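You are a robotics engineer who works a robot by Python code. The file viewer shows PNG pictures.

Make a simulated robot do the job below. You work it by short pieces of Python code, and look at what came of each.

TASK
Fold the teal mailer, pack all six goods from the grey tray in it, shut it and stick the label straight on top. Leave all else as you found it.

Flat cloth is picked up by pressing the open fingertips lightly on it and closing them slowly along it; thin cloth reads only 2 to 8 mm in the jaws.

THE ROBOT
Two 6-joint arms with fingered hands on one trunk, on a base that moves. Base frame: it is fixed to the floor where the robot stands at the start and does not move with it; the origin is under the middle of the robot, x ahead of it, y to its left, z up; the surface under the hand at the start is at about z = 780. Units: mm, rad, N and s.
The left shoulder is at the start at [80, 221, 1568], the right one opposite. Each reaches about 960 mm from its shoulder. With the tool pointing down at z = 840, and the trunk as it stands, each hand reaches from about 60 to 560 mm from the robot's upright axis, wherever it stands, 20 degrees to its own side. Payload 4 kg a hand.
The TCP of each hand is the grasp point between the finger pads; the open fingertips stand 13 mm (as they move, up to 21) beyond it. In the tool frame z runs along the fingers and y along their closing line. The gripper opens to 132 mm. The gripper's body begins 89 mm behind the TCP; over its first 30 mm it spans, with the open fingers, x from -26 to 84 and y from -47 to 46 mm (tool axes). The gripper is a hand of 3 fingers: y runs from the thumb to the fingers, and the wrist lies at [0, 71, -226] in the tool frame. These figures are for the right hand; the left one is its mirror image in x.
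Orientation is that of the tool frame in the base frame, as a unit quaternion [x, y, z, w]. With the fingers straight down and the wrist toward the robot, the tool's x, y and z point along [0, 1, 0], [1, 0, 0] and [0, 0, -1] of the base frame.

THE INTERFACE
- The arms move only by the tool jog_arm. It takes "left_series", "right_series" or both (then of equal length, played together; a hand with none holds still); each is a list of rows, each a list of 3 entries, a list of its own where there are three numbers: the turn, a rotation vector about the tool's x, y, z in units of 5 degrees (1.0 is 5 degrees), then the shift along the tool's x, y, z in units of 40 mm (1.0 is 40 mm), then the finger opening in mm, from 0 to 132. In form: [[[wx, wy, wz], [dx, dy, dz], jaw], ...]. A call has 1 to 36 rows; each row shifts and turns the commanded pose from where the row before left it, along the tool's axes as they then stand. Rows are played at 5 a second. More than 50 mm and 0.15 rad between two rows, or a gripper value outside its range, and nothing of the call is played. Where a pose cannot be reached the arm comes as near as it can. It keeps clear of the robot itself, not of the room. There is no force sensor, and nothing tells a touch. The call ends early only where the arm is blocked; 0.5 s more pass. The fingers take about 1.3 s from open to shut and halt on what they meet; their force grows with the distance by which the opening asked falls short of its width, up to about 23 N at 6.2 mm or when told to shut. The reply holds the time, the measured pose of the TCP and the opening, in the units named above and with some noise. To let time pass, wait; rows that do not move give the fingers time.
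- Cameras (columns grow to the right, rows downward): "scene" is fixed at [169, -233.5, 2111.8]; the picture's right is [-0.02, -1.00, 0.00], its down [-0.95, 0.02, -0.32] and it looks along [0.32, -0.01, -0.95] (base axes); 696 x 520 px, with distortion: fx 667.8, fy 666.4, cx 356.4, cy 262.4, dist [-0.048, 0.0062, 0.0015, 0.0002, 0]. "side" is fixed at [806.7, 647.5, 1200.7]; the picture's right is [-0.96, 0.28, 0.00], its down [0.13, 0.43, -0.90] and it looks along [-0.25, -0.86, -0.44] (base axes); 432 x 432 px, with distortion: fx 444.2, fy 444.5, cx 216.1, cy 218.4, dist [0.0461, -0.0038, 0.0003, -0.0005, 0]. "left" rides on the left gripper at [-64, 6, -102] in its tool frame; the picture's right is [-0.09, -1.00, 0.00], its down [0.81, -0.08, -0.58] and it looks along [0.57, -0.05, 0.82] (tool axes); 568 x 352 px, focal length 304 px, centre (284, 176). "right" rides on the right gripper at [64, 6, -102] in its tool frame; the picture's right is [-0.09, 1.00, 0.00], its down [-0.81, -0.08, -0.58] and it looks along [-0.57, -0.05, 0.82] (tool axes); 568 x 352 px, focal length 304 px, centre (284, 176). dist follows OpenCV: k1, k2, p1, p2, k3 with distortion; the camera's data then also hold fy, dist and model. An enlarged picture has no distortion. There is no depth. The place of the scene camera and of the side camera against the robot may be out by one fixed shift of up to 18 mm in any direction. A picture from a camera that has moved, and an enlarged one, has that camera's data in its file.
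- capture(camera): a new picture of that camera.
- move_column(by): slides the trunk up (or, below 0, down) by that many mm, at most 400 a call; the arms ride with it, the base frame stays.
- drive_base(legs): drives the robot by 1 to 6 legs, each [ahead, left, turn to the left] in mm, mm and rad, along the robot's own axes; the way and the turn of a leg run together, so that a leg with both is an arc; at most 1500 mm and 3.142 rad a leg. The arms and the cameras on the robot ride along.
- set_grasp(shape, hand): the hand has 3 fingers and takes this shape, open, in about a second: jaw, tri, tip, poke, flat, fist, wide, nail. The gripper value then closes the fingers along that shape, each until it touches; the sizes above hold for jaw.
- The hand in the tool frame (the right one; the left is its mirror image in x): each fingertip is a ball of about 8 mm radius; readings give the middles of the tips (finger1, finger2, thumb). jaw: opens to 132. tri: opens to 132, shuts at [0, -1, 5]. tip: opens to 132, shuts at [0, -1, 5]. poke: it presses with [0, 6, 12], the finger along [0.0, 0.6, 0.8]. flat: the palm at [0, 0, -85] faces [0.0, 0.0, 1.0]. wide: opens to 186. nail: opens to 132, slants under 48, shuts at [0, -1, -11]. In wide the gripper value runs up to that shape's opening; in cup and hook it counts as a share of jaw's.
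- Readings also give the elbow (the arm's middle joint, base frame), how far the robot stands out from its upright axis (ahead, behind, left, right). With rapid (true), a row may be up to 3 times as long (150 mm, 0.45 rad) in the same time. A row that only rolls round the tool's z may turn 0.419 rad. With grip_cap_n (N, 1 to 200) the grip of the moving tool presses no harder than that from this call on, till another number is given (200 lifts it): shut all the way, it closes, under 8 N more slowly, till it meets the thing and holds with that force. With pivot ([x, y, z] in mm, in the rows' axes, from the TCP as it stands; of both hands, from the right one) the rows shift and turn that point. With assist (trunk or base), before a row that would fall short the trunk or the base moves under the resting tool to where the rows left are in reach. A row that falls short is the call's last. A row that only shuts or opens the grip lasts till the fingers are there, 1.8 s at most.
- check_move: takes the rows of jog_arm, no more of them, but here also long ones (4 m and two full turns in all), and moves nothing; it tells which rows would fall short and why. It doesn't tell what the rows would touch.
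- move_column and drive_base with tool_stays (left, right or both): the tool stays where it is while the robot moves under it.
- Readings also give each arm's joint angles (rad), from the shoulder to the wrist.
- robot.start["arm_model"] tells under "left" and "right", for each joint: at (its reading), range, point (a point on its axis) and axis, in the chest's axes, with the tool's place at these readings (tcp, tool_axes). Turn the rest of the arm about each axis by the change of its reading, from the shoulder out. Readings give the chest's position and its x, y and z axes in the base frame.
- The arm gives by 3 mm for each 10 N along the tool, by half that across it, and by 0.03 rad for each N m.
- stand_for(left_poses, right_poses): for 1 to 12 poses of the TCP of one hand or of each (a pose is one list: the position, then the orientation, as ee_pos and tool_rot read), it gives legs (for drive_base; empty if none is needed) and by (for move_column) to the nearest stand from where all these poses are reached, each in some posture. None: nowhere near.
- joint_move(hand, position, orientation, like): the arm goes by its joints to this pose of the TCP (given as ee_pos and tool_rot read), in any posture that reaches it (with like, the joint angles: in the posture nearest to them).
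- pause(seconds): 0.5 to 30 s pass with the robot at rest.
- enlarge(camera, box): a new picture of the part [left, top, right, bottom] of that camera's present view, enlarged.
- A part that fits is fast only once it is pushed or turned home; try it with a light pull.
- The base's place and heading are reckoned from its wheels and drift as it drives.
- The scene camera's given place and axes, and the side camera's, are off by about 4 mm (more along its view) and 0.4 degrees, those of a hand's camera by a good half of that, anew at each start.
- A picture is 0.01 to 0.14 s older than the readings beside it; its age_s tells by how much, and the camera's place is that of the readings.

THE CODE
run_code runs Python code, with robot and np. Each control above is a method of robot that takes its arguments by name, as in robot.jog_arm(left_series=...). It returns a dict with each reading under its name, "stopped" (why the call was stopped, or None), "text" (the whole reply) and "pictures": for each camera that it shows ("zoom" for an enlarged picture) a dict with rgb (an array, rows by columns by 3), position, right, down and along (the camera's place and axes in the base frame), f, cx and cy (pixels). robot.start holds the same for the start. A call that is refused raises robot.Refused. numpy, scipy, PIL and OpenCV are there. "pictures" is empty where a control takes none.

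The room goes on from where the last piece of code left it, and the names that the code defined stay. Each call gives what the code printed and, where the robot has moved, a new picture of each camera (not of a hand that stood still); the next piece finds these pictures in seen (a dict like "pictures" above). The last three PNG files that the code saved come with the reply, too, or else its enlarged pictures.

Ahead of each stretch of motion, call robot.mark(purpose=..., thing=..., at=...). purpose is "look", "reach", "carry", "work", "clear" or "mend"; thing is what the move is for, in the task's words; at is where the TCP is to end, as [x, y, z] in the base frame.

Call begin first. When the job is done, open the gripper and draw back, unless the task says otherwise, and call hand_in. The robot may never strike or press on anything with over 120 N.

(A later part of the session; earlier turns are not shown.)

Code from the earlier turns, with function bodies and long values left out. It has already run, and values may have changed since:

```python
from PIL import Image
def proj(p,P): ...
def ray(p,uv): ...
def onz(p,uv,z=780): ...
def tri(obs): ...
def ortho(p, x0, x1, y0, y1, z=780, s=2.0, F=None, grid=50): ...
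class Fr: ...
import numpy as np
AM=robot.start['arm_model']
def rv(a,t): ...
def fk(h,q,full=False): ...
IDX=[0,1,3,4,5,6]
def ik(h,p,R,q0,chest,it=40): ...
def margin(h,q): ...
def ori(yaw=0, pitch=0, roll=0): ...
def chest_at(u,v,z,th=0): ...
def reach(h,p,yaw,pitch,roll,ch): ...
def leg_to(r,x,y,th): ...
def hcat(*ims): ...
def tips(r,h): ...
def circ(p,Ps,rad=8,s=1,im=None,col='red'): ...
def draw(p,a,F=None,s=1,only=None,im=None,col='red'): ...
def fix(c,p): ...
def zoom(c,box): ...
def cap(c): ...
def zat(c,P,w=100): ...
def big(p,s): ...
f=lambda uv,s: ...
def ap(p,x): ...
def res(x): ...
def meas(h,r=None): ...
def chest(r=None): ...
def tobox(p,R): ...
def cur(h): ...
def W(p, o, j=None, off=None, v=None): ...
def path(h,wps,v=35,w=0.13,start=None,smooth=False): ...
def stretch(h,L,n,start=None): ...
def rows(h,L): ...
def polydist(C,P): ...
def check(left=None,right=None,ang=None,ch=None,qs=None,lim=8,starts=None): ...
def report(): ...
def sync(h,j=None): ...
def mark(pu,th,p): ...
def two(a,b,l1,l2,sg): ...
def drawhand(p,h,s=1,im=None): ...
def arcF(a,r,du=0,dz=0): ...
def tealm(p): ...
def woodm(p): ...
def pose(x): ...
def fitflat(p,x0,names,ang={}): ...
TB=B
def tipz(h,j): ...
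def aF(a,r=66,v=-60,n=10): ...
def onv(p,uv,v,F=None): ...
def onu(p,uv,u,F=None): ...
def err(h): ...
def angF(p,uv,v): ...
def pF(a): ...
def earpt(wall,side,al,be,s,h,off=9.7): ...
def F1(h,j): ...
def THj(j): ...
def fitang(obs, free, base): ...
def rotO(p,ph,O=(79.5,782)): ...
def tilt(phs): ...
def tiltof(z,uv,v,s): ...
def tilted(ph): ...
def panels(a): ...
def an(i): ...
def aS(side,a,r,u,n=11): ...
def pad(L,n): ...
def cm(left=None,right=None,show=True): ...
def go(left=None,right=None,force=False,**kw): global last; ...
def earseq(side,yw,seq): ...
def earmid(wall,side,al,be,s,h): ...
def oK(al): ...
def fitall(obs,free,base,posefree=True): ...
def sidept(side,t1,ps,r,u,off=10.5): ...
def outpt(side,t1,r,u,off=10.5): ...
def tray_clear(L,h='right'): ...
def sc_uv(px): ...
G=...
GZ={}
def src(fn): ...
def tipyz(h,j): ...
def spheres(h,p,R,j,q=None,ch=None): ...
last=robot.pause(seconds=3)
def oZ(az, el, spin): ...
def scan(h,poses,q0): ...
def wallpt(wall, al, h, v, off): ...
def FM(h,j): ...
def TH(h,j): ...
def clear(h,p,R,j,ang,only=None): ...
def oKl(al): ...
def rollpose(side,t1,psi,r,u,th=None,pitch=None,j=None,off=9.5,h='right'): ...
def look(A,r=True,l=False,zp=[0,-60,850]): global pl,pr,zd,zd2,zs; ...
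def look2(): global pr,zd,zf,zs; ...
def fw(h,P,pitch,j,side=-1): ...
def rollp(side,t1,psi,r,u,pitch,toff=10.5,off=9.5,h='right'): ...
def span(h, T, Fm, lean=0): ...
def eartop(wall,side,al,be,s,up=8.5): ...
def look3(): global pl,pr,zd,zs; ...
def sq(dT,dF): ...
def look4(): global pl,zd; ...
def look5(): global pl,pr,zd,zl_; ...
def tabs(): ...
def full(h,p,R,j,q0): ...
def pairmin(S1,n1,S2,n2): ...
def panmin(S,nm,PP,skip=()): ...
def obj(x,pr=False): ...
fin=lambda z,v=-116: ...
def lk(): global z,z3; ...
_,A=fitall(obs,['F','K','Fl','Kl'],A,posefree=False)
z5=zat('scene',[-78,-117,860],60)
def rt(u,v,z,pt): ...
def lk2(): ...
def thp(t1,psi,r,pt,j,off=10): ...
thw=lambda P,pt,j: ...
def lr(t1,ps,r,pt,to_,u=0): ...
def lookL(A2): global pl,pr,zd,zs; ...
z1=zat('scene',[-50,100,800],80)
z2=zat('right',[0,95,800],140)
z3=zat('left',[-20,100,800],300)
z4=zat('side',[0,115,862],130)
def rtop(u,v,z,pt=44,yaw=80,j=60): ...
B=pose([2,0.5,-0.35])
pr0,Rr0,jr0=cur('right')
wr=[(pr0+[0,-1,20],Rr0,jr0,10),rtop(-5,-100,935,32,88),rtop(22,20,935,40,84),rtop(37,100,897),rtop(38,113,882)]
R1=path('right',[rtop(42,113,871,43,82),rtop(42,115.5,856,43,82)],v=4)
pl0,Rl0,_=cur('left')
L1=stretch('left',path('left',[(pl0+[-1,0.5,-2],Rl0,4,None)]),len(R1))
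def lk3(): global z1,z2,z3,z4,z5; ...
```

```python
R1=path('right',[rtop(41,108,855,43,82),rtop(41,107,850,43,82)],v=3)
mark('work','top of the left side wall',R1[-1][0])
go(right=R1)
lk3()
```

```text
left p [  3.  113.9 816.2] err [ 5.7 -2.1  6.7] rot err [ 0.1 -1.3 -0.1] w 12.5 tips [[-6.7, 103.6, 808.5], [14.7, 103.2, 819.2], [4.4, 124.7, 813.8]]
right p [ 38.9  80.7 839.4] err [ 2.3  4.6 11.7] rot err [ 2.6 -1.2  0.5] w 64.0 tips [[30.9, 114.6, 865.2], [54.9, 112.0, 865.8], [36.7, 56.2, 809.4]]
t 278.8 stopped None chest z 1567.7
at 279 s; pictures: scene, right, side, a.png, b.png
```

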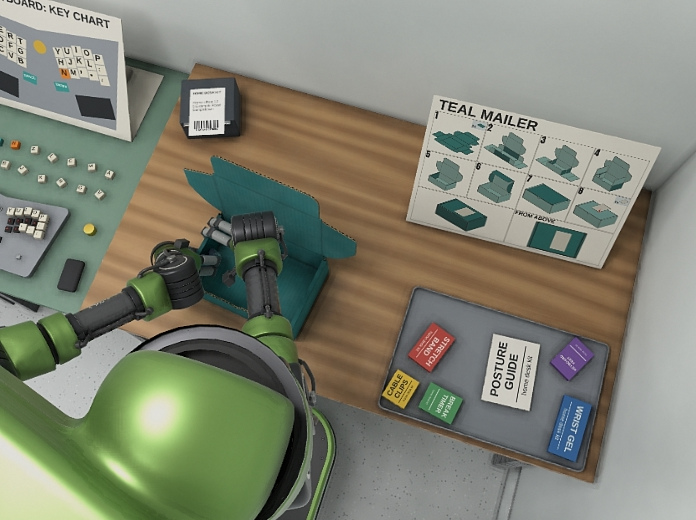

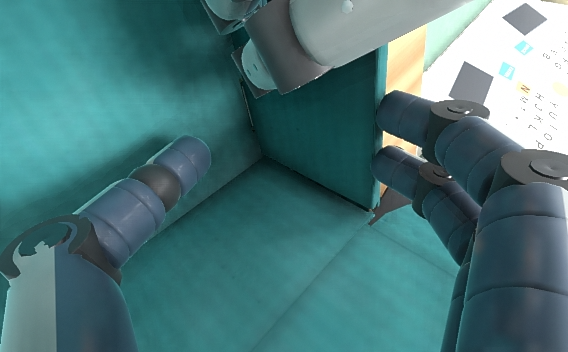

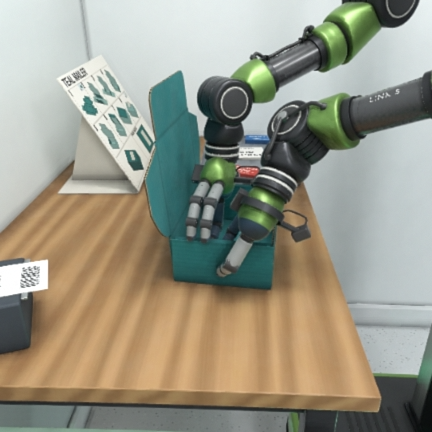

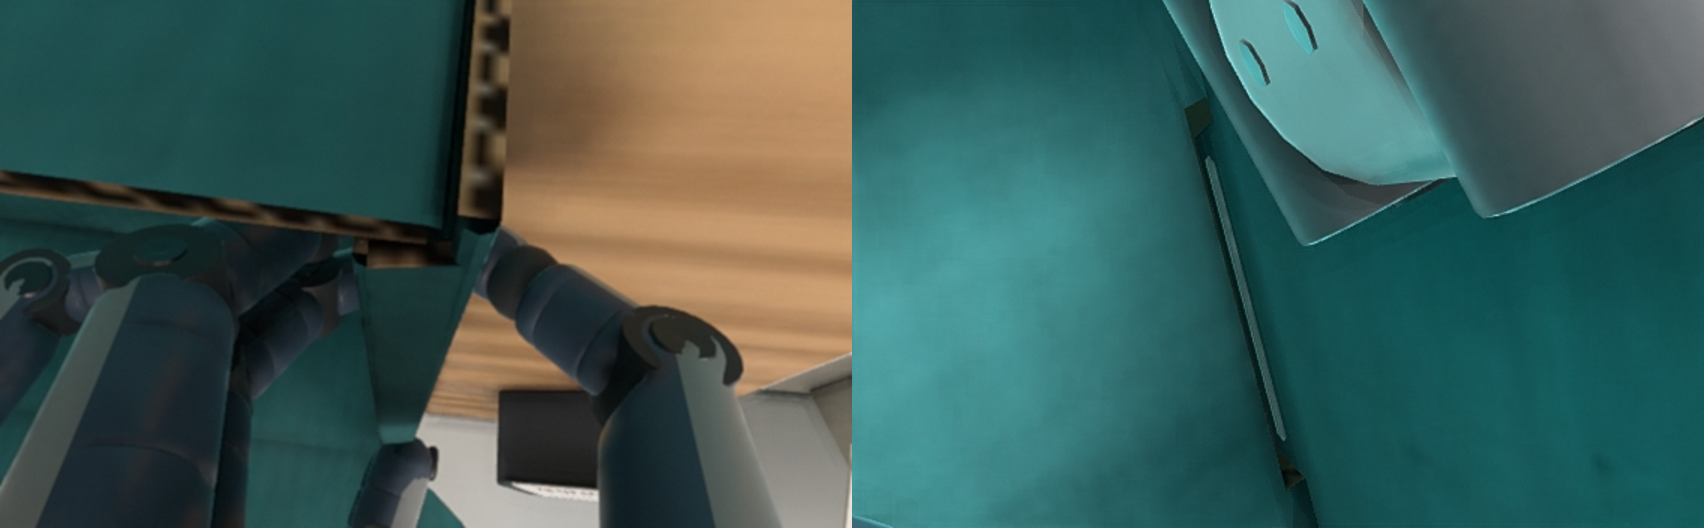

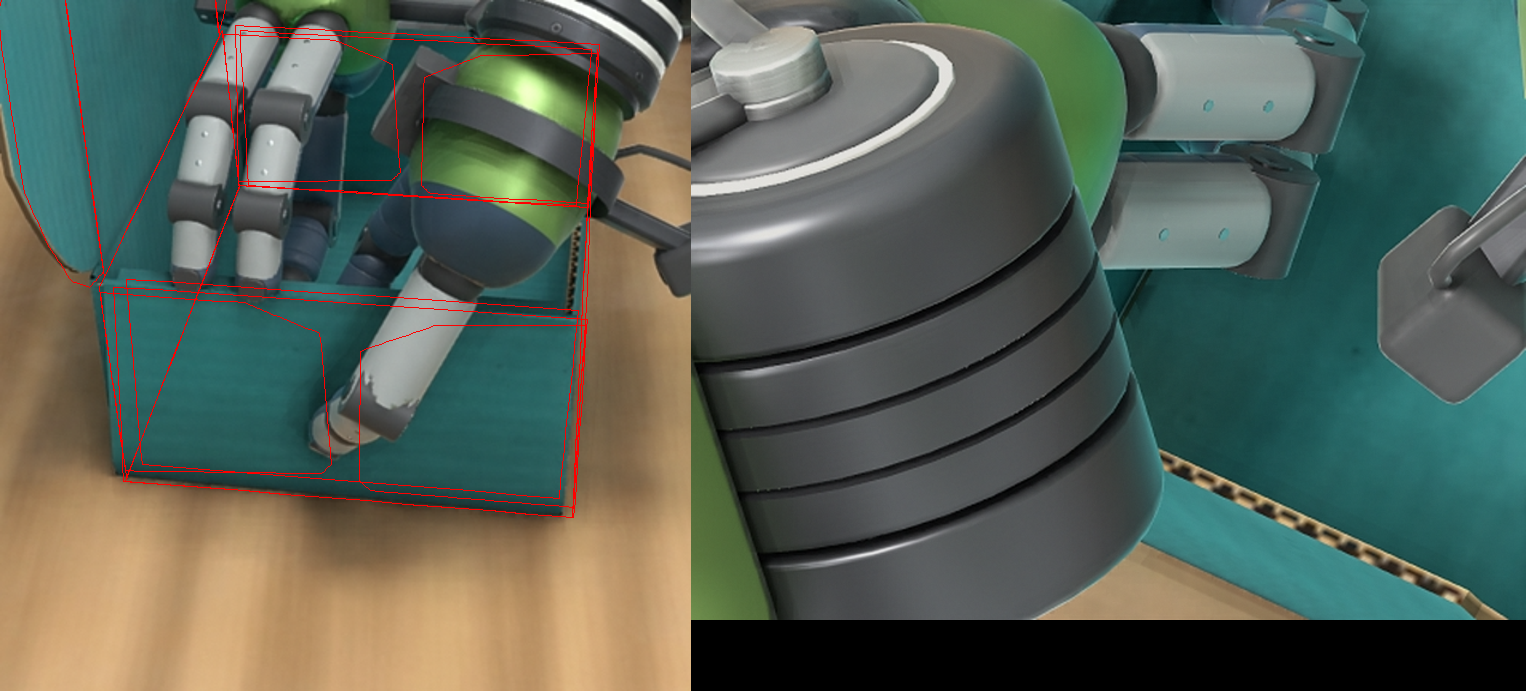

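```python
pl0,Rl0,_=cur('left')
L1=[(pl0+[1,-1,0],Rl0,14.5)]*3
mark('work','top of the left side wall',pl0)
go(left=L1)
print([l for l in last['text'].split('\n') if not any(l.startswith(k) for k in('left','right','t:','trunk','robot x','stands','chest'))])
lk3()
```

```text
left p [7.000e-01 1.142e+02 8.137e+02] err [ 2.4 -0.8  4.2] rot err [ 0.1 -1.2  0.2] w 15.5 tips [[-9.5, 101.7, 806.8], [13.3, 101.7, 817.1], [2.0, 125.9, 811.1]]
right p [ 38.9  81.  840.5] err [ 2.3  4.9 12.8] rot err [ 2.7 -1.2  0.5] w 61.4 tips [[31.0, 113.8, 865.5], [54.2, 110.4, 865.0], [36.7, 56.5, 810.5]]
t 280.0 stopped None chest z 1567.3
[]
at 280 s; pictures: scene, side, a.png, b.png
```

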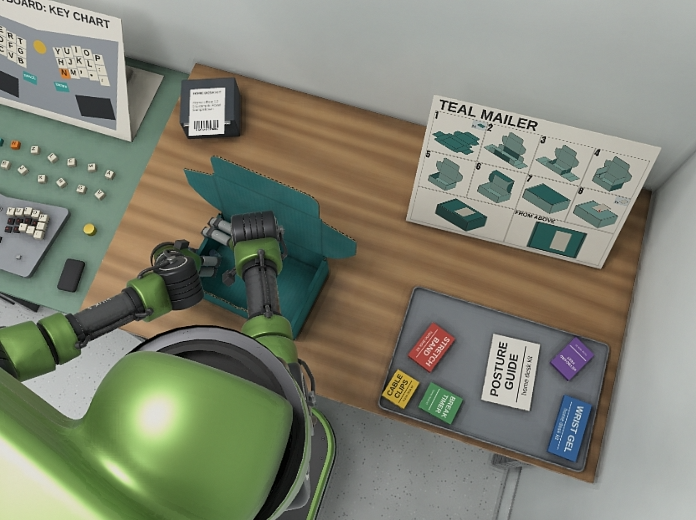

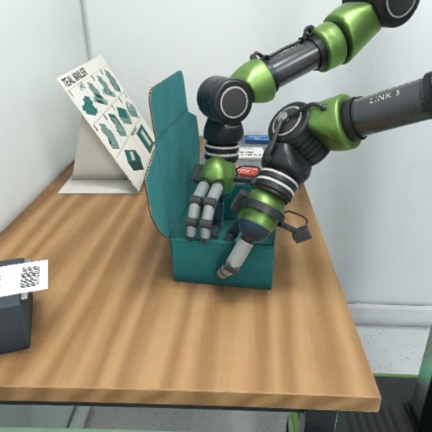

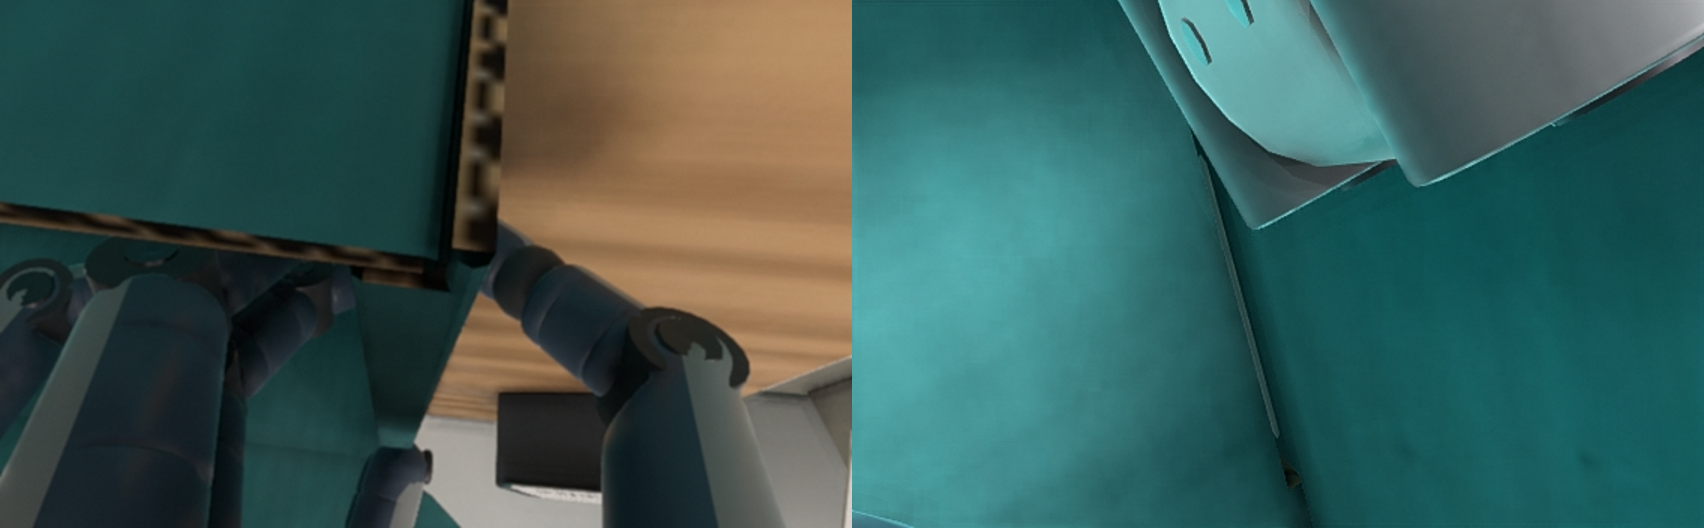

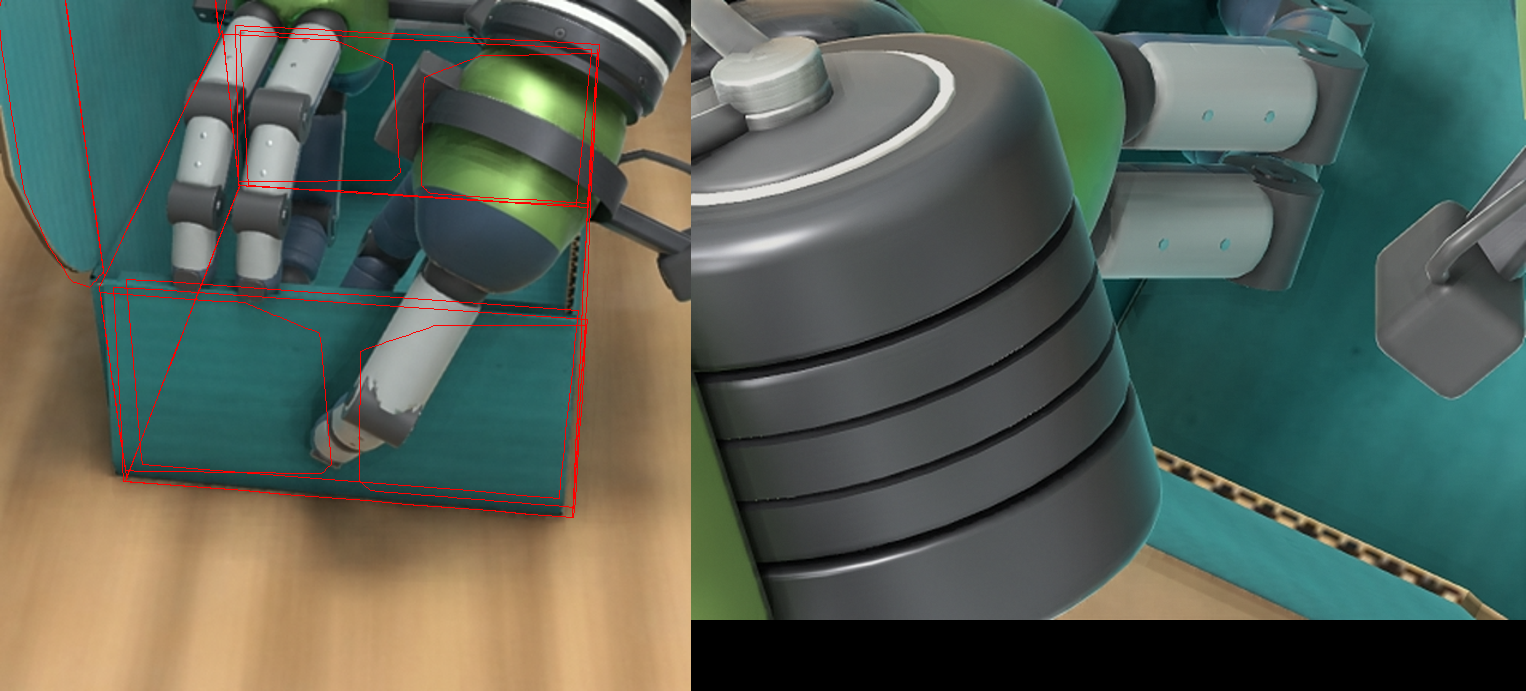

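```python
def enh(p,s=1.5,g=0.6):
    a=p['rgb'].astype(float);a=(a/np.percentile(a,99))**g*255;return Image.fromarray(np.clip(a,0,255).astype(np.uint8)).resize((int(a.shape[1]*s),int(a.shape[0]*s)),Image.BICUBIC)
z2=zat('right',[55,110,783],70);z6=zat('side',[-40,-110,790],60);z1=zat('scene',[-38,108,783],40);z7=zat('left',[-75,112,860],160)
hcat(enh(z2,1.6),enh(z6,1.5)).save('a.png');hcat(enh(z1,1.2),enh(z7,1.5)).save('b.png')
```

```text
at 280 s; pictures: a.png, b.png
```

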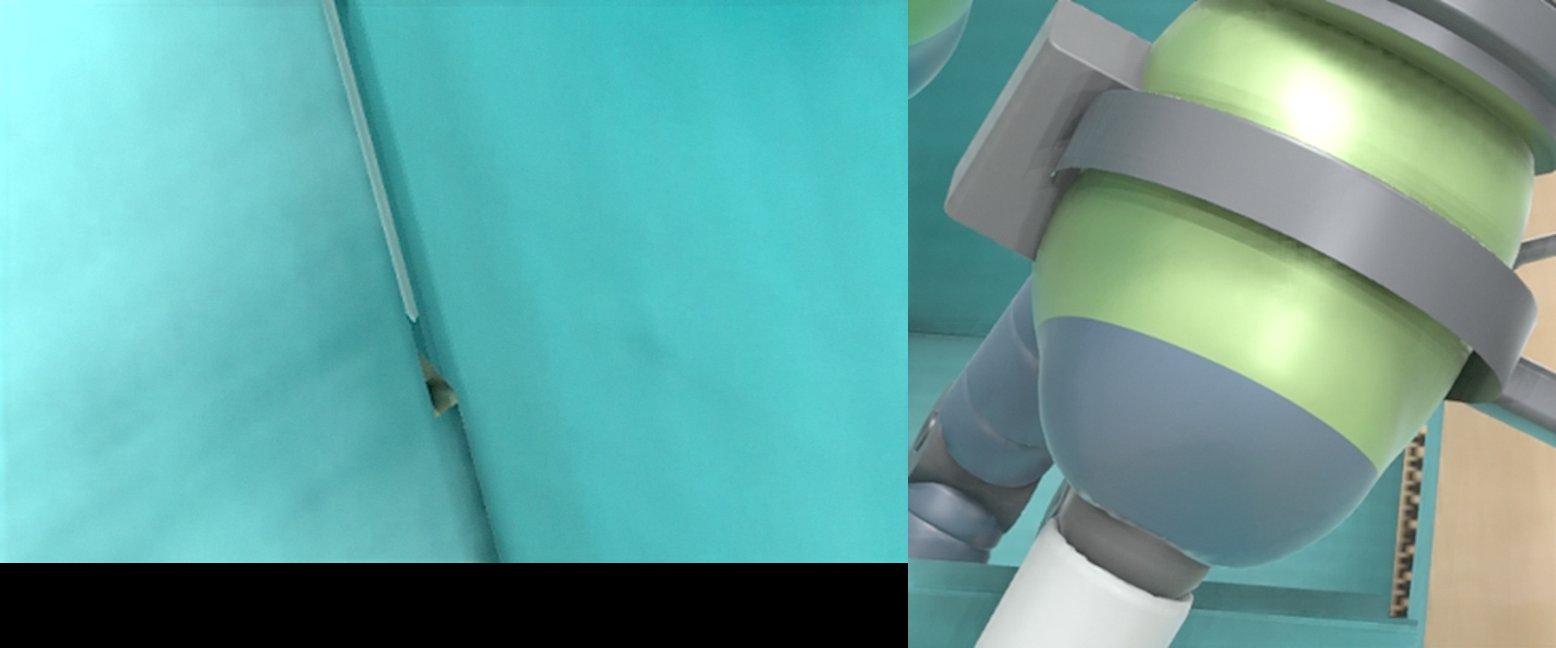

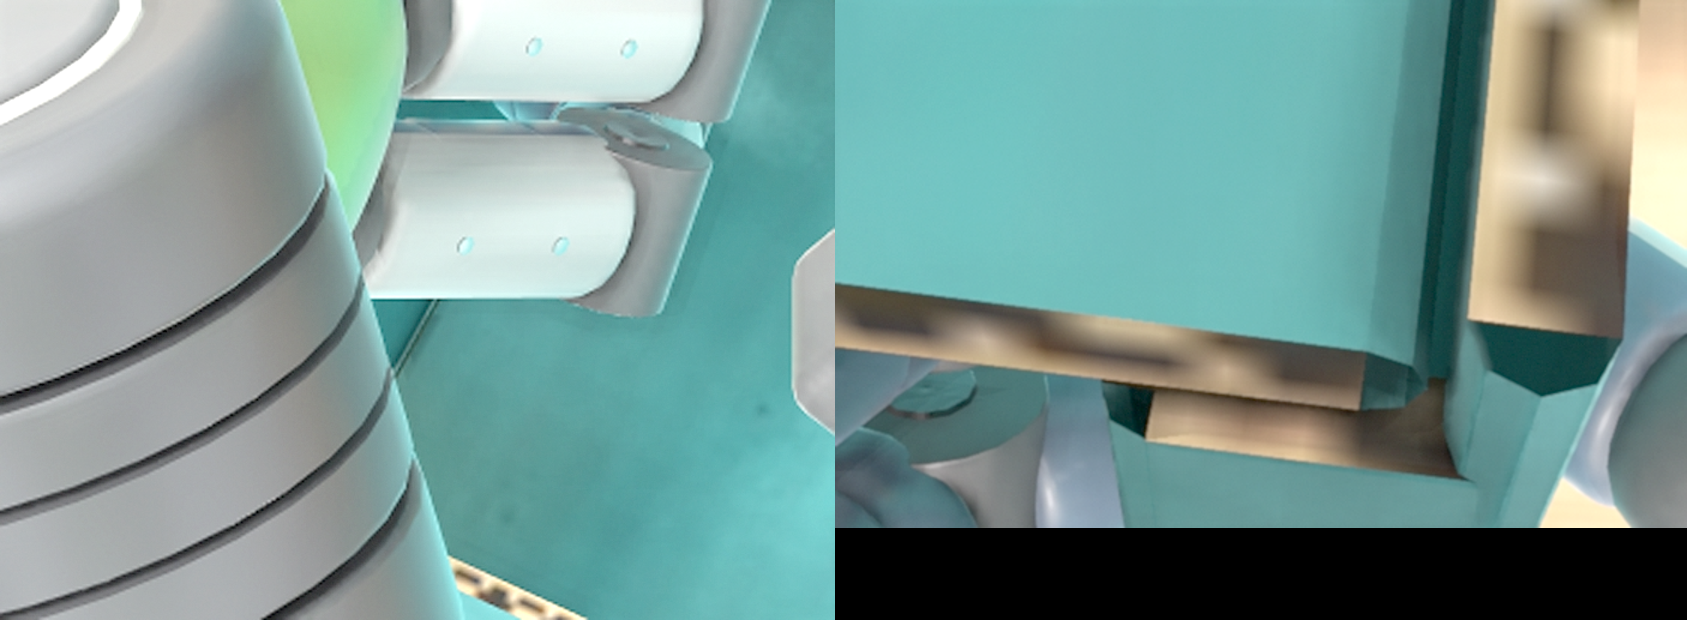

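```python
pics=[(k,v) for k,v in globals().items() if isinstance(v,dict) and 'rgb' in v and 'position' in v]
for k,v in pics: print(k,v['rgb'].shape,B.inv(v['position']).round(0),round(v['f']))
```

```text
zs (517, 696, 3) [-289. -361. 2106.] 2699
zz (352, 568, 3) [-49. -31. 932.] 1188
zt (517, 696, 3) [-292. -360. 2112.] 1622
zl (517, 696, 3) [-292. -360. 2112.] 3751
zt2 (432, 432, 3) [ -69.  704. 1201.] 1601
za (517, 696, 3) [-292. -360. 2112.] 1526
zb (517, 696, 3) [-292. -360. 2112.] 2091
zc (517, 696, 3) [-289. -361. 2106.] 1138
zsd (432, 432, 3) [ -69.  704. 1201.] 449
zside (432, 432, 3) [ -69.  704. 1201.] 770
z1 (517, 696, 3) [-289. -361. 2106.] 10150
z2 (352, 568, 3) [-35.  21. 915.] 2429
z3 (352, 568, 3) [-99. 115. 878.] 575
pl (352, 568, 3) [-65. 108. 917.] 304
p1 (352, 568, 3) [-180.  -22.  911.] 304
p2 (352, 568, 3) [-180.  -22.  911.] 304
pk (352, 568, 3) [  24. -167.  943.] 304
zk (432, 432, 3) [ -73.  713. 1203.] 772
ztf (517, 696, 3) [-289. -361. 2106.] 1622
zt2f (432, 432, 3) [ -73.  713. 1203.] 1601
pr (352, 568, 3) [ -78. -198.  941.] 304
pd (432, 432, 3) [ -73.  713. 1203.] 444
zd (432, 432, 3) [ -73.  713. 1203.] 1068
zd2 (432, 432, 3) [ -73.  713. 1203.] 962
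zd3 (432, 432, 3) [ -73.  713. 1203.] 2669
zf (432, 432, 3) [ -73.  713. 1203.] 1479
zl_ (352, 568, 3) [-72. 166. 953.] 780
z4 (432, 432, 3) [ -73.  713. 1203.] 1281
z5 (432, 432, 3) [ -73.  713. 1203.] 1746
z6 (432, 432, 3) [ -73.  713. 1203.] 3200
z7 (352, 568, 3) [-102.  114.  876.] 1078
at 280 s; pictures: none, as the robot has not moved
```

```python
pl0,Rl0,_=cur('left')
L1=[(pl0+[0,0,-1],Rl0,9)]*3
R1=path('right',[rtop(40,107.5,846,43,82)],v=1.5)
mark('work','top of the left side wall',R1[-1][0])
go(left=L1,right=R1)
print([l for l in last['text'].split('\n') if not any(l.startswith(k) for k in('left','right','t:','trunk','robot x','stands','chest'))])
def lk4():
    global z1,z2,z7
    z2=zat('right',[55,110,783],70);z1=zat('scene',[-38,108,783],40);z7=zat('left',[-75,112,860],160)
    hcat(enh(z2,1.6),enh(z7,1.5)).save('a.png');enh(z1,1.2).save('b.png')
lk4()
```

```text
left p [7.000e-01 1.142e+02 8.137e+02] err [ 2.4 -0.8  5.2] rot err [ 0.1 -1.2  0.2] w 12.8 tips [[-7.9, 104.1, 805.0], [12.7, 103.0, 816.2], [1.4, 124.3, 811.4]]
right p [ 39.   80.9 840.7] err [ 3.3  4.3 17. ] rot err [ 3.3 -1.5  0.3] w 60.8 tips [[30.8, 112.6, 865.4], [54.5, 110.0, 866.2], [36.9, 56.7, 810.4]]
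t 281.3 stopped None chest z 1568.3
[]
at 281 s; pictures: scene, side, a.png, b.png
```

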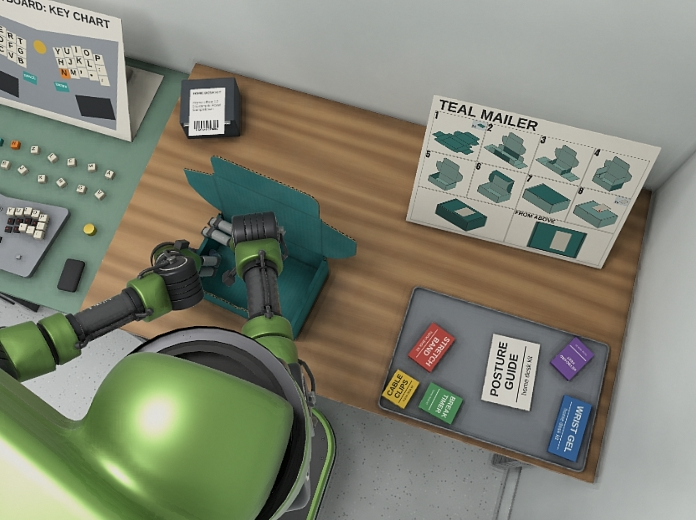

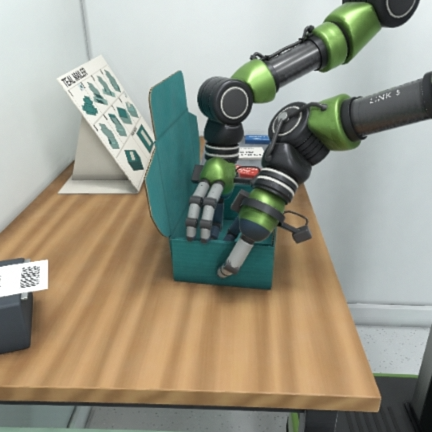

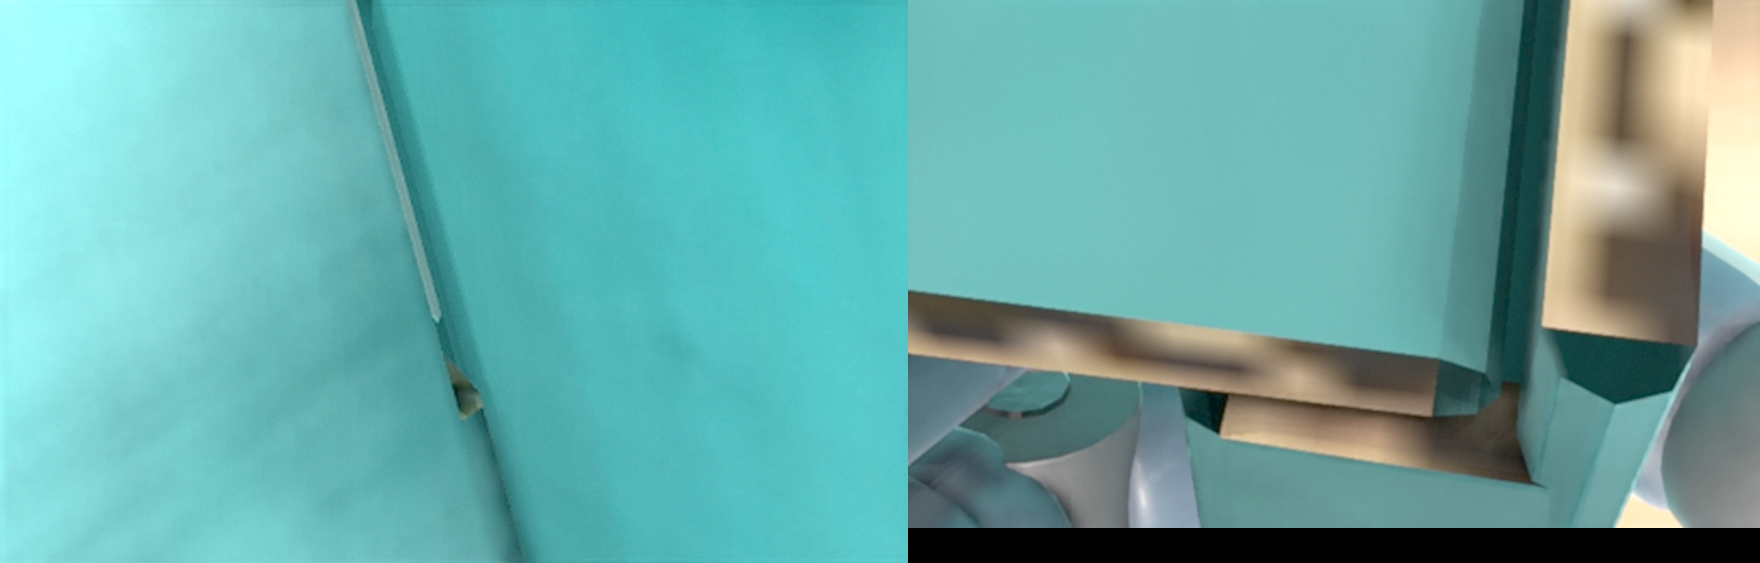

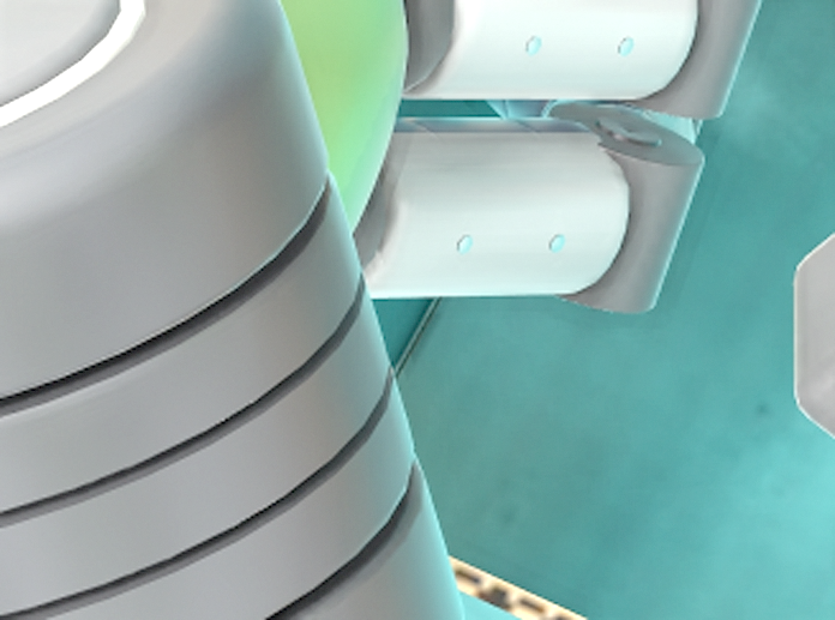

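```python
zt=zoom('scene',[370,275,630,485])
ortho(zt,-190,125,-745,-290,z=796,s=3.2,F=TB).save('a.png')
print(G,GZ)
print('robot axis TB',TB.inv([208.1,101.3,0]),'heading rel TB',np.degrees(-0.317-TB.th),'B in TB',TB.inv(B([0,0,780])),np.degrees(B.th-TB.th))
print(last['text'])
```

```text
{'red': [((190, 255), (281, 590)), ((293, 289), (343, 535)), ((237, 450), (592, 567)), ((133, 415), (538, 627))], 'green': [((249, 488), (649, 564)), ((387, 512), (673, 492)), ((367, 620), (840, 501)), ((230, 596), (826, 570))], 'white': [((435, 224), (241, 484)), ((624, 209), (231, 394)), ((645, 478), None), ((455, 492), None)], 'blue': [((760, 375), (458, 338)), ((872, 380), (464, 289)), ((857, 611), (762, 297)), ((745, 606), (764, 343))], 'purple': [((755, 135), None), ((841, 184), None), ((768, 314), (378, 326)), ((679, 268), (311, 361))], 'yellow': [((109, 479), (650, 641)), ((208, 502), (679, 587)), (None, (871, 603)), (None, (851, 659))]} {'red': np.float64(797.5306355030166), 'green': np.float64(797.9559140672742), 'white': np.float64(790.8823803328662), 'blue': np.float64(795.8736891422515), 'purple': np.float64(796.5867748073974), 'yellow': np.float64(797.4379861828596)}
robot axis TB [-387.26076803   -3.48079168    0.        ] heading rel TB 0.20723789435290577 B in TB [  7.53850105  -3.94700387 780.        ] -5.681763333129334
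t: 281.3
left_ee_pos: [629.8, 80.4, 813.7]
left_tool_rot: [0.949, -0.209, 0.223, 0.081]
left_width: 12.8
left_shape: wide
left_fingertips: [[-11.7, 9.8, 4.5], [11.8, 10.9, 4.0], [-0.4, -10.3, 1.7]]
left_joint angles: [-0.621, -0.175, 0.0, 1.325, -0.822, -1.244, -0.581]
left_elbow: [338.0, 308.7, 1192.8]
right_ee_pos: [651.2, 34.4, 840.7]
right_tool_rot: [0.248, 0.885, 0.377, 0.116]
right_width: 60.8
right_shape: jaw
right_fingertips: [[11.9, 39.0, 4.8], [-11.9, 39.7, 5.0], [-0.6, -38.7, 3.3]]
right_joint angles: [-0.501, 0.089, 0.0, 1.136, 0.08, -1.141, -0.864]
right_elbow: [286.7, -118.1, 1198.3]
left joints allow a turn about the tool's z of: [1.571, -4.189]
right joints allow a turn about the tool's z of: [4.363, -1.571]
trunk travel left (down, up): [-821.0, 19.0]
robot x, y, heading: [208.1, 101.3, -0.317]
stands out: [470.0, 290.0, 321.0, 318.0]
chest position: [206.2, 105.1, 1568.3]
chest axes: [[0.9507, -0.3101, 0.002], [0.3101, 0.9507, -0.0001], [-0.0019, 0.0007, 1.0]]
at 281 s; pictures: a.png
```

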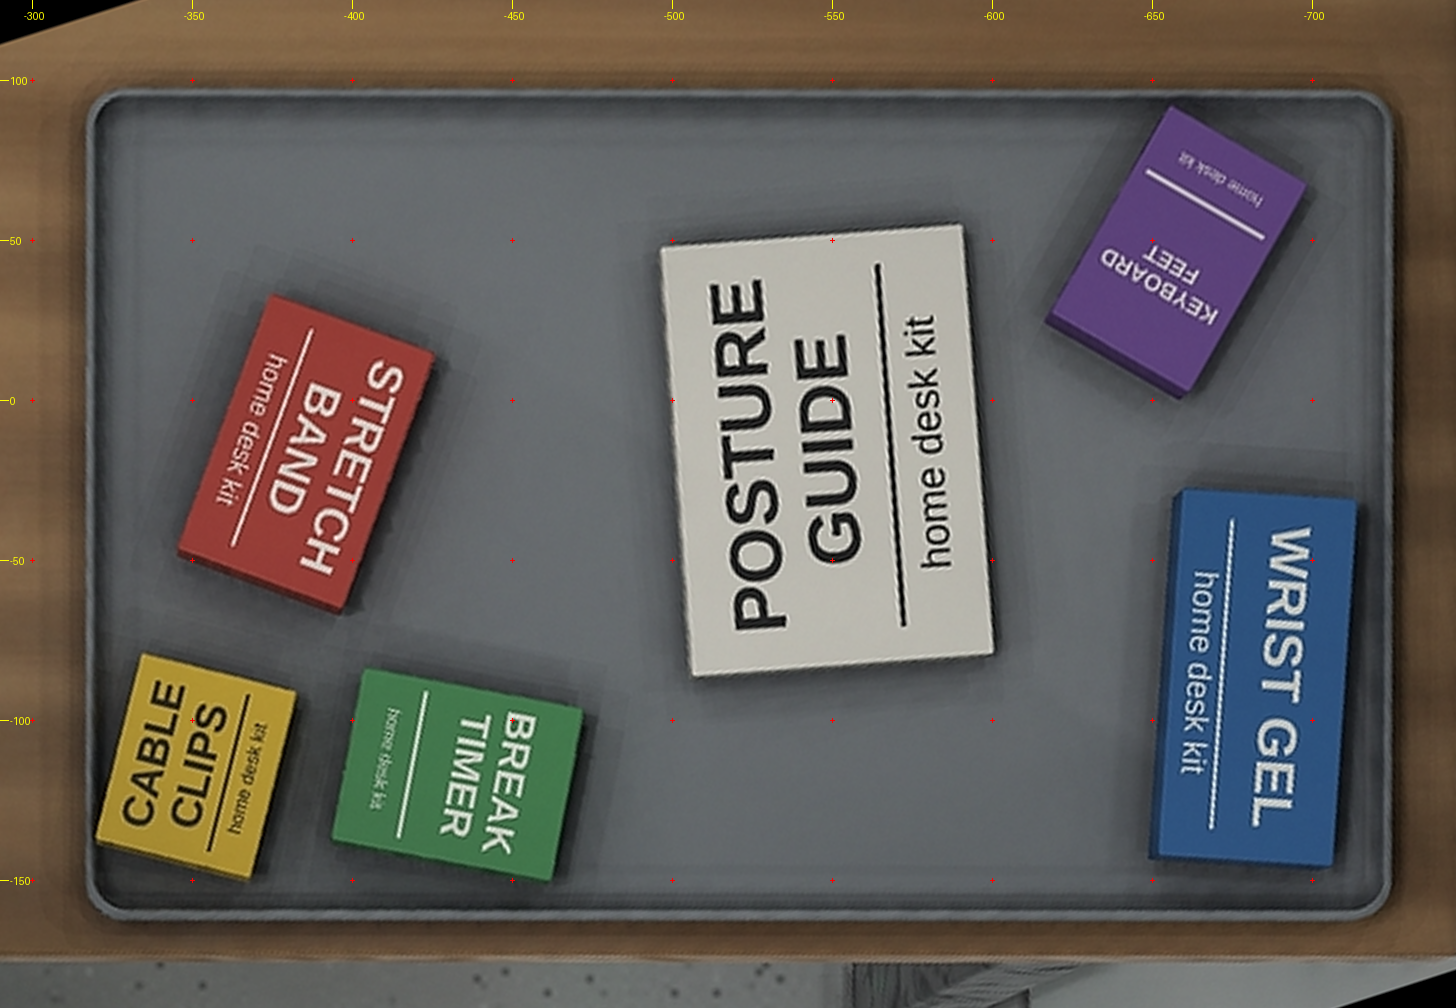

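```python
ps=cap('scene');zw=zoom('scene',[470,370,696,520]);big(zw,1.5).save('a.png')
o2=lambda x,y:np.array([125-y/3.2,-290-x/3.2])
CR={'red':[(272,294),(435,353),(343,609),(179,550)],'yellow':[(143,654),(297,690),(250,880),(96,840)],'green':[(366,669),(583,709),(551,880),(333,838)],
'white':[(661,247),(962,224),(994,653),(693,676)],'blue':[(1182,489),(1357,499),(1333,866),(1158,858)],'purple':[(1173,106),(1307,185),(1190,389),(1054,313)]}
GD={}
cam=TB.inv(zt['position'])
for k,c in CR.items():
    P=np.array([o2(*p) for p in c]);P=cam[:2]+(P-cam[:2])*(cam[2]-GZ[k])/(cam[2]-796)
    e=(P[0]-P[1]+P[3]-P[2])/2;l=(P[0]-P[3]+P[1]-P[2])/2
    yaw=(np.degrees(np.arctan2(e[1],e[0]))*np.linalg.norm(e)+(np.degrees(np.arctan2(l[1],l[0]))+90)*np.linalg.norm(l))/(np.linalg.norm(e)+np.linalg.norm(l))
    GD[k]=dict(c=P.mean(0),yaw=yaw,w=np.linalg.norm(e),l=np.linalg.norm(l),top=float(GZ[k]));print(k,{a:np.round(b,1) for a,b in GD[k].items()})
for j in (60,75,95,111):
    S,nm=spheres('right',np.zeros(3),np.eye(3),j);m=S[:,2]>-100;print(j,(S[m,1]-S[m,3]).min().round(),(S[m,1]+S[m,3]).max().round())
```

```text
red {'c': array([ -16.4, -386. ]), 'yaw': np.float64(70.1), 'w': np.float64(54.3), 'l': np.float64(85.0), 'top': np.float64(797.5)}
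yellow {'c': array([-114.6, -351.4]), 'yaw': np.float64(76.0), 'w': np.float64(49.5), 'l': np.float64(60.5), 'top': np.float64(797.4)}
green {'c': array([-117.2, -433.1]), 'yaw': np.float64(79.3), 'w': np.float64(69.1), 'l': np.float64(54.0), 'top': np.float64(798.0)}
white {'c': array([ -14.5, -549.4]), 'yaw': np.float64(94.3), 'w': np.float64(94.7), 'l': np.float64(135.0), 'top': np.float64(790.9)}
blue {'c': array([ -86.9, -683. ]), 'yaw': np.float64(86.5), 'w': np.float64(54.8), 'l': np.float64(115.3), 'top': np.float64(795.9)}
purple {'c': array([  47.3, -658.9]), 'yaw': np.float64(60.1), 'w': np.float64(48.6), 'l': np.float64(74.0), 'top': np.float64(796.6)}
60 -72.0 58.0
75 -75.0 60.0
95 -77.0 67.0
111 -78.0 72.0
at 281 s; pictures: a.png
```

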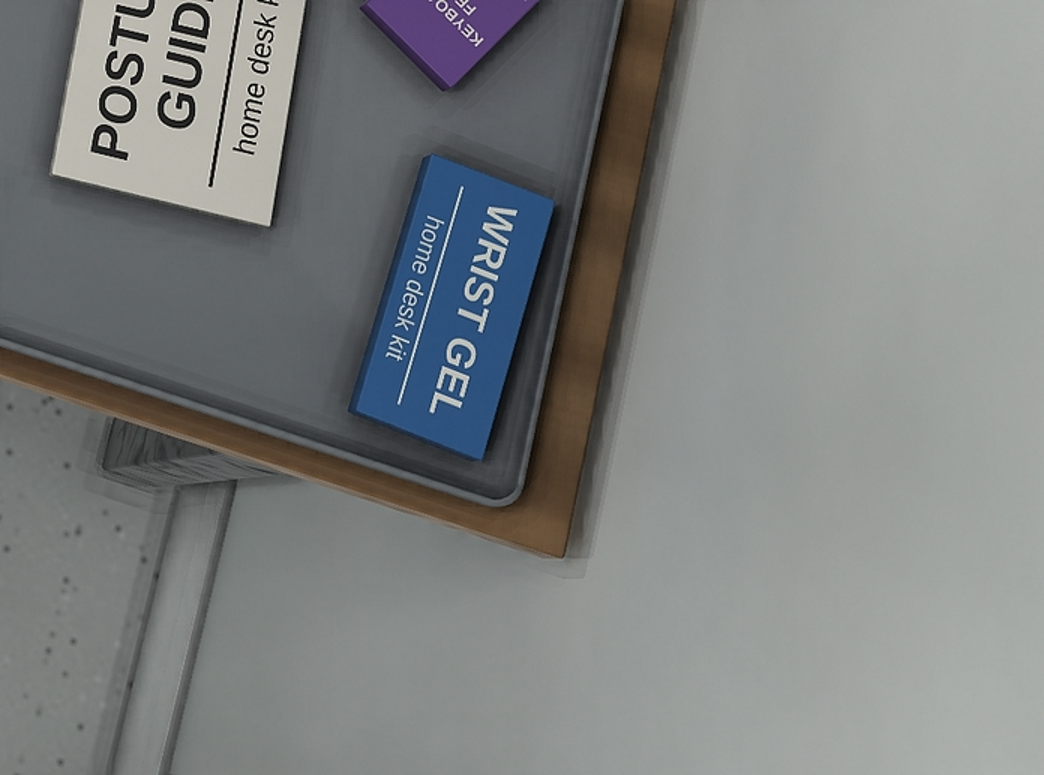

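```python
for px,z in(((176,490),0),((118,775),0),((238,482),100),((172,775),100),((566,557),780),((676,5),780)): print(px,z,TB.inv(onz(zw,f(px,1.5),z)).round(0))
dth=np.degrees(TB.th-B.th);print(dth)
def tb2b(c,z): return B.inv(TB([c[0],c[1],z]))
PG={k:(tb2b(g['c'],g['top']),g['yaw']+dth) for k,g in GD.items()}
ch0=chest();q0=np.array(last['right_joint angles'])
for d in (100,150,200,250,300):
    ch=(ch0[0]-[0,0,d],ch0[1]);q=q0.copy();o=[]
    for k,p,yw in [('box',[0,0,800],90),('boxhi',[0,0,910],90),('mid',[0,-200,910],90)]+[(k,PG[k][0]+[0,0,3],PG[k][1]) for k in('yellow','green','red','white','blue','purple')]:
        q,e=ik('right',B(p),B.R@ori(yw,0,0),q,ch,it=100);m=margin('right',q);el=TB.inv(ch[0]+ch[1]@fk('right',q,True)[2][3])
        o.append('%s e%.0f m%.2f j%d el%s'%(k,e*300,m.min(),IDX[m.argmin()]+1,el.round(-1).astype(int).tolist()))
    print(d,' | '.join(o))
print(np.array(AM['right']['range']).round(2).tolist())
```

```text
(176, 490) 0 [-124. -742.    0.]
(118, 775) 0 [-307. -748.    0.]
(238, 482) 100 [-116. -759.  100.]
(172, 775) 100 [-297. -760.  100.]
(566, 557) 780 [-171. -752.  780.]
(676, 5) 780 [  73. -752.  780.]
5.681763333129334
100 box e0 m0.06 j6 el[-240, -150, 1110] | boxhi e91 m0.00 j6 el[-240, -160, 1100] | mid e0 m0.01 j6 el[-330, -230, 1090] | yellow e0 m0.56 j6 el[-420, -190, 1110] | green e0 m0.78 j4 el[-380, -170, 1100] | red e0 m0.47 j6 el[-320, -220, 1090] | white e0 m0.83 j7 el[-270, -260, 1100] | blue e0 m0.66 j7 el[-250, -330, 1110] | purple e0 m0.61 j4 el[-140, -380, 1180]
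150 box e30 m0.00 j6 el[-240, -160, 1050] | boxhi e142 m0.00 j6 el[-230, -150, 1060] | mid e37 m0.00 j6 el[-320, -220, 1040] | yellow e0 m0.45 j6 el[-430, -190, 1060] | green e0 m0.62 j4 el[-390, -170, 1050] | red e0 m0.36 j6 el[-320, -220, 1040] | white e0 m0.74 j7 el[-280, -250, 1040] | blue e0 m0.57 j7 el[-260, -320, 1060] | purple e0 m0.69 j6 el[-160, -370, 1110]
200 box e81 m0.00 j6 el[-240, -160, 1000] | boxhi e192 m0.00 j6 el[-220, -130, 1010] | mid e82 m0.00 j6 el[-300, -220, 990] | yellow e0 m0.34 j6 el[-430, -190, 1010] | green e0 m0.47 j4 el[-390, -170, 1000] | red e0 m0.25 j6 el[-320, -220, 990] | white e0 m0.67 j7 el[-280, -250, 990] | blue e0 m0.51 j7 el[-260, -320, 1010] | purple e0 m0.56 j6 el[-170, -360, 1050]
250 box e132 m0.00 j6 el[-240, -150, 960] | boxhi e233 m0.00 j6 el[-200, -110, 980] | mid e127 m0.00 j6 el[-270, -210, 940] | yellow e0 m0.23 j6 el[-420, -190, 960] | green e0 m0.34 j4 el[-380, -170, 950] | red e0 m0.14 j6 el[-310, -220, 940] | white e0 m0.60 j7 el[-270, -260, 950] | blue e0 m0.45 j7 el[-250, -320, 960] | purple e0 m0.45 j6 el[-170, -360, 1000]
300 box e182 m0.00 j6 el[-220, -140, 910] | boxhi e260 m0.00 j6 el[-180, -80, 940] | mid e165 m0.00 j6 el[-230, -190, 900] | yellow e0 m0.10 j6 el[-410, -190, 900] | green e0 m0.23 j4 el[-370, -180, 900] | red e0 m0.02 j6 el[-300, -230, 890] | white e0 m0.50 j6 el[-260, -270, 900] | blue e0 m0.40 j7 el[-250, -330, 910] | purple e0 m0.35 j6 el[-160, -360, 960]
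[[-1.87, 1.87], [-1.15, 2.16], [0.0, 0.0], [0.03, 2.57], [-2.86, 2.86], [-2.01, 2.01], [-3.0, 3.0]]
at 281 s; pictures: none, as the robot has not moved
```

```python
for d in (0,25,50):
    ch=(ch0[0]-[0,0,d],ch0[1]);q=q0.copy();o=[]
    for k,p,yw in [('box',[0,0,800],90),('boxhi',[0,0,885],90),('wall',[0,-120,895],90),('mid',[0,-200,890],90)]+[(k,PG[k][0]+[0,0,3],PG[k][1]) for k in('yellow','green','red','white','blue','purple')]:
        q,e=ik('right',B(p),B.R@ori(yw,0,0),q,ch,it=100);m=margin('right',q);el=TB.inv(ch[0]+ch[1]@fk('right',q,True)[2][3])
        o.append('%s e%.0f m%.2f j%d'%(k,e*300,m.min(),IDX[m.argmin()]+1))
    print(d,' | '.join(o))
ch=ch0
for pt,rl in((0,0),(10,0),(20,0),(0,10),(0,-10),(0,-20)):
    q,e=ik('right',B([0,0,890]),B.R@ori(90,pt,rl),q0,ch,it=100);print(pt,rl,round(e*300),q.round(2))
```

```text
0 box e0 m0.40 j6 | boxhi e0 m0.10 j6 | wall e0 m0.15 j6 | mid e0 m0.29 j6 | yellow e0 m0.78 j6 | green e0 m0.92 j2 | red e0 m0.71 j6 | white e0 m0.90 j4 | blue e0 m0.54 j4 | purple e62 m0.00 j4
25 box e0 m0.30 j6 | boxhi e0 m0.03 j6 | wall e0 m0.09 j6 | mid e0 m0.23 j6 | yellow e0 m0.72 j6 | green e0 m0.89 j2 | red e0 m0.65 j6 | white e0 m1.02 j7 | blue e0 m0.76 j4 | purple e40 m0.40 j4
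50 box e0 m0.21 j6 | boxhi e15 m0.00 j6 | wall e0 m0.03 j6 | mid e0 m0.17 j6 | yellow e0 m0.67 j6 | green e0 m0.86 j2 | red e0 m0.58 j6 | white e0 m0.95 j7 | blue e0 m0.79 j7 | purple e18 m0.48 j4
0 0 0 [-0.72  0.18  0.    1.23 -0.48 -1.92 -0.8 ]
10 0 0 [-0.65  0.09  0.    1.37 -0.38 -1.82 -0.85]
20 0 0 [-0.57  0.01  0.    1.47 -0.27 -1.7  -0.9 ]
0 10 0 [-0.65  0.26  0.    1.1  -0.41 -1.96 -0.92]
0 -10 0 [-0.79  0.1   0.    1.32 -0.56 -1.88 -0.66]
0 -20 0 [-0.86  0.05  0.    1.35 -0.64 -1.83 -0.51]
at 281 s; pictures: none, as the robot has not moved
```

```python
ch=chest()
B0=B
pl0,Rl0,_=cur('left');pr0,Rr0,_=cur('right')
wl=[(pl0+[1,0,2],Rl0,30,1.2),(pl0+[1,0,2]-Rl0[:,2]*75,Rl0,30,20),W([-25,200,930],(-120,18,10),36),W([-10,270,965],(-150,22,0),40)]
L1=path('left',wl,v=35)
g,yw=PG['white']
wr=[(pr0,Rr0,60,None)]*2+[rtop(41,109,862,43,82)[:3]+(8,),rtop(41,106,885,43,82)[:3]+(12,),W([22,30,900],(86,30,0),70),W([15,-110,905],(92,12,0),95),W([20,-330,885],(97,0,0),112),W(g+[0,0,60],(yw,0,0),112)]
R1=path('right',wr,v=45)
print(len(L1),len(R1),g,yw)
q=check(left=L1,right=R1,ang=A,lim=10);cm(L1,R1)
```

```text
17 23 [  32.12194302 -544.97939679  790.88238033] 99.99042825205751
rows 23 margins {'left': (np.float64(0.14), 'j7', 22), 'right': (np.float64(0.27), 'j6', 12)} max dq {'left': np.float64(0.25), 'right': np.float64(0.17)}
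   left/thtip/Fl (7.4, 0); left/thtip/Kl (7.1, 0); left/thtip/L (4.4, 0); left/f1tip/Li (7.6, 0); left/f2tip/Li (7.6, 0); right/thtip/table (5.4, 1); right/thd/table (9.2, 1); right/f1tip/Kl (-1.4, 3); right/f1d/Kl (2.8, 0); right/f2tip/Kl (1.7, 3); right/f2d/Kl (6.1, 2); right/f1tip/L (-0.1, 4); right/f1d/L (4.3, 2); right/f2tip/L (3.2, 4); right/f2d/L (7.6, 2); right/f1tip/Li (-5.9, 4); right/f1d/Li (-1.7, 2); right/f2tip/Li (-2.7, 4); right/f2d/Li (1.6, 2); hands ((21.2), 'f2tip', 'f1tip', 2)
check_move: every row is in reach
at 281 s; pictures: scene, side
```

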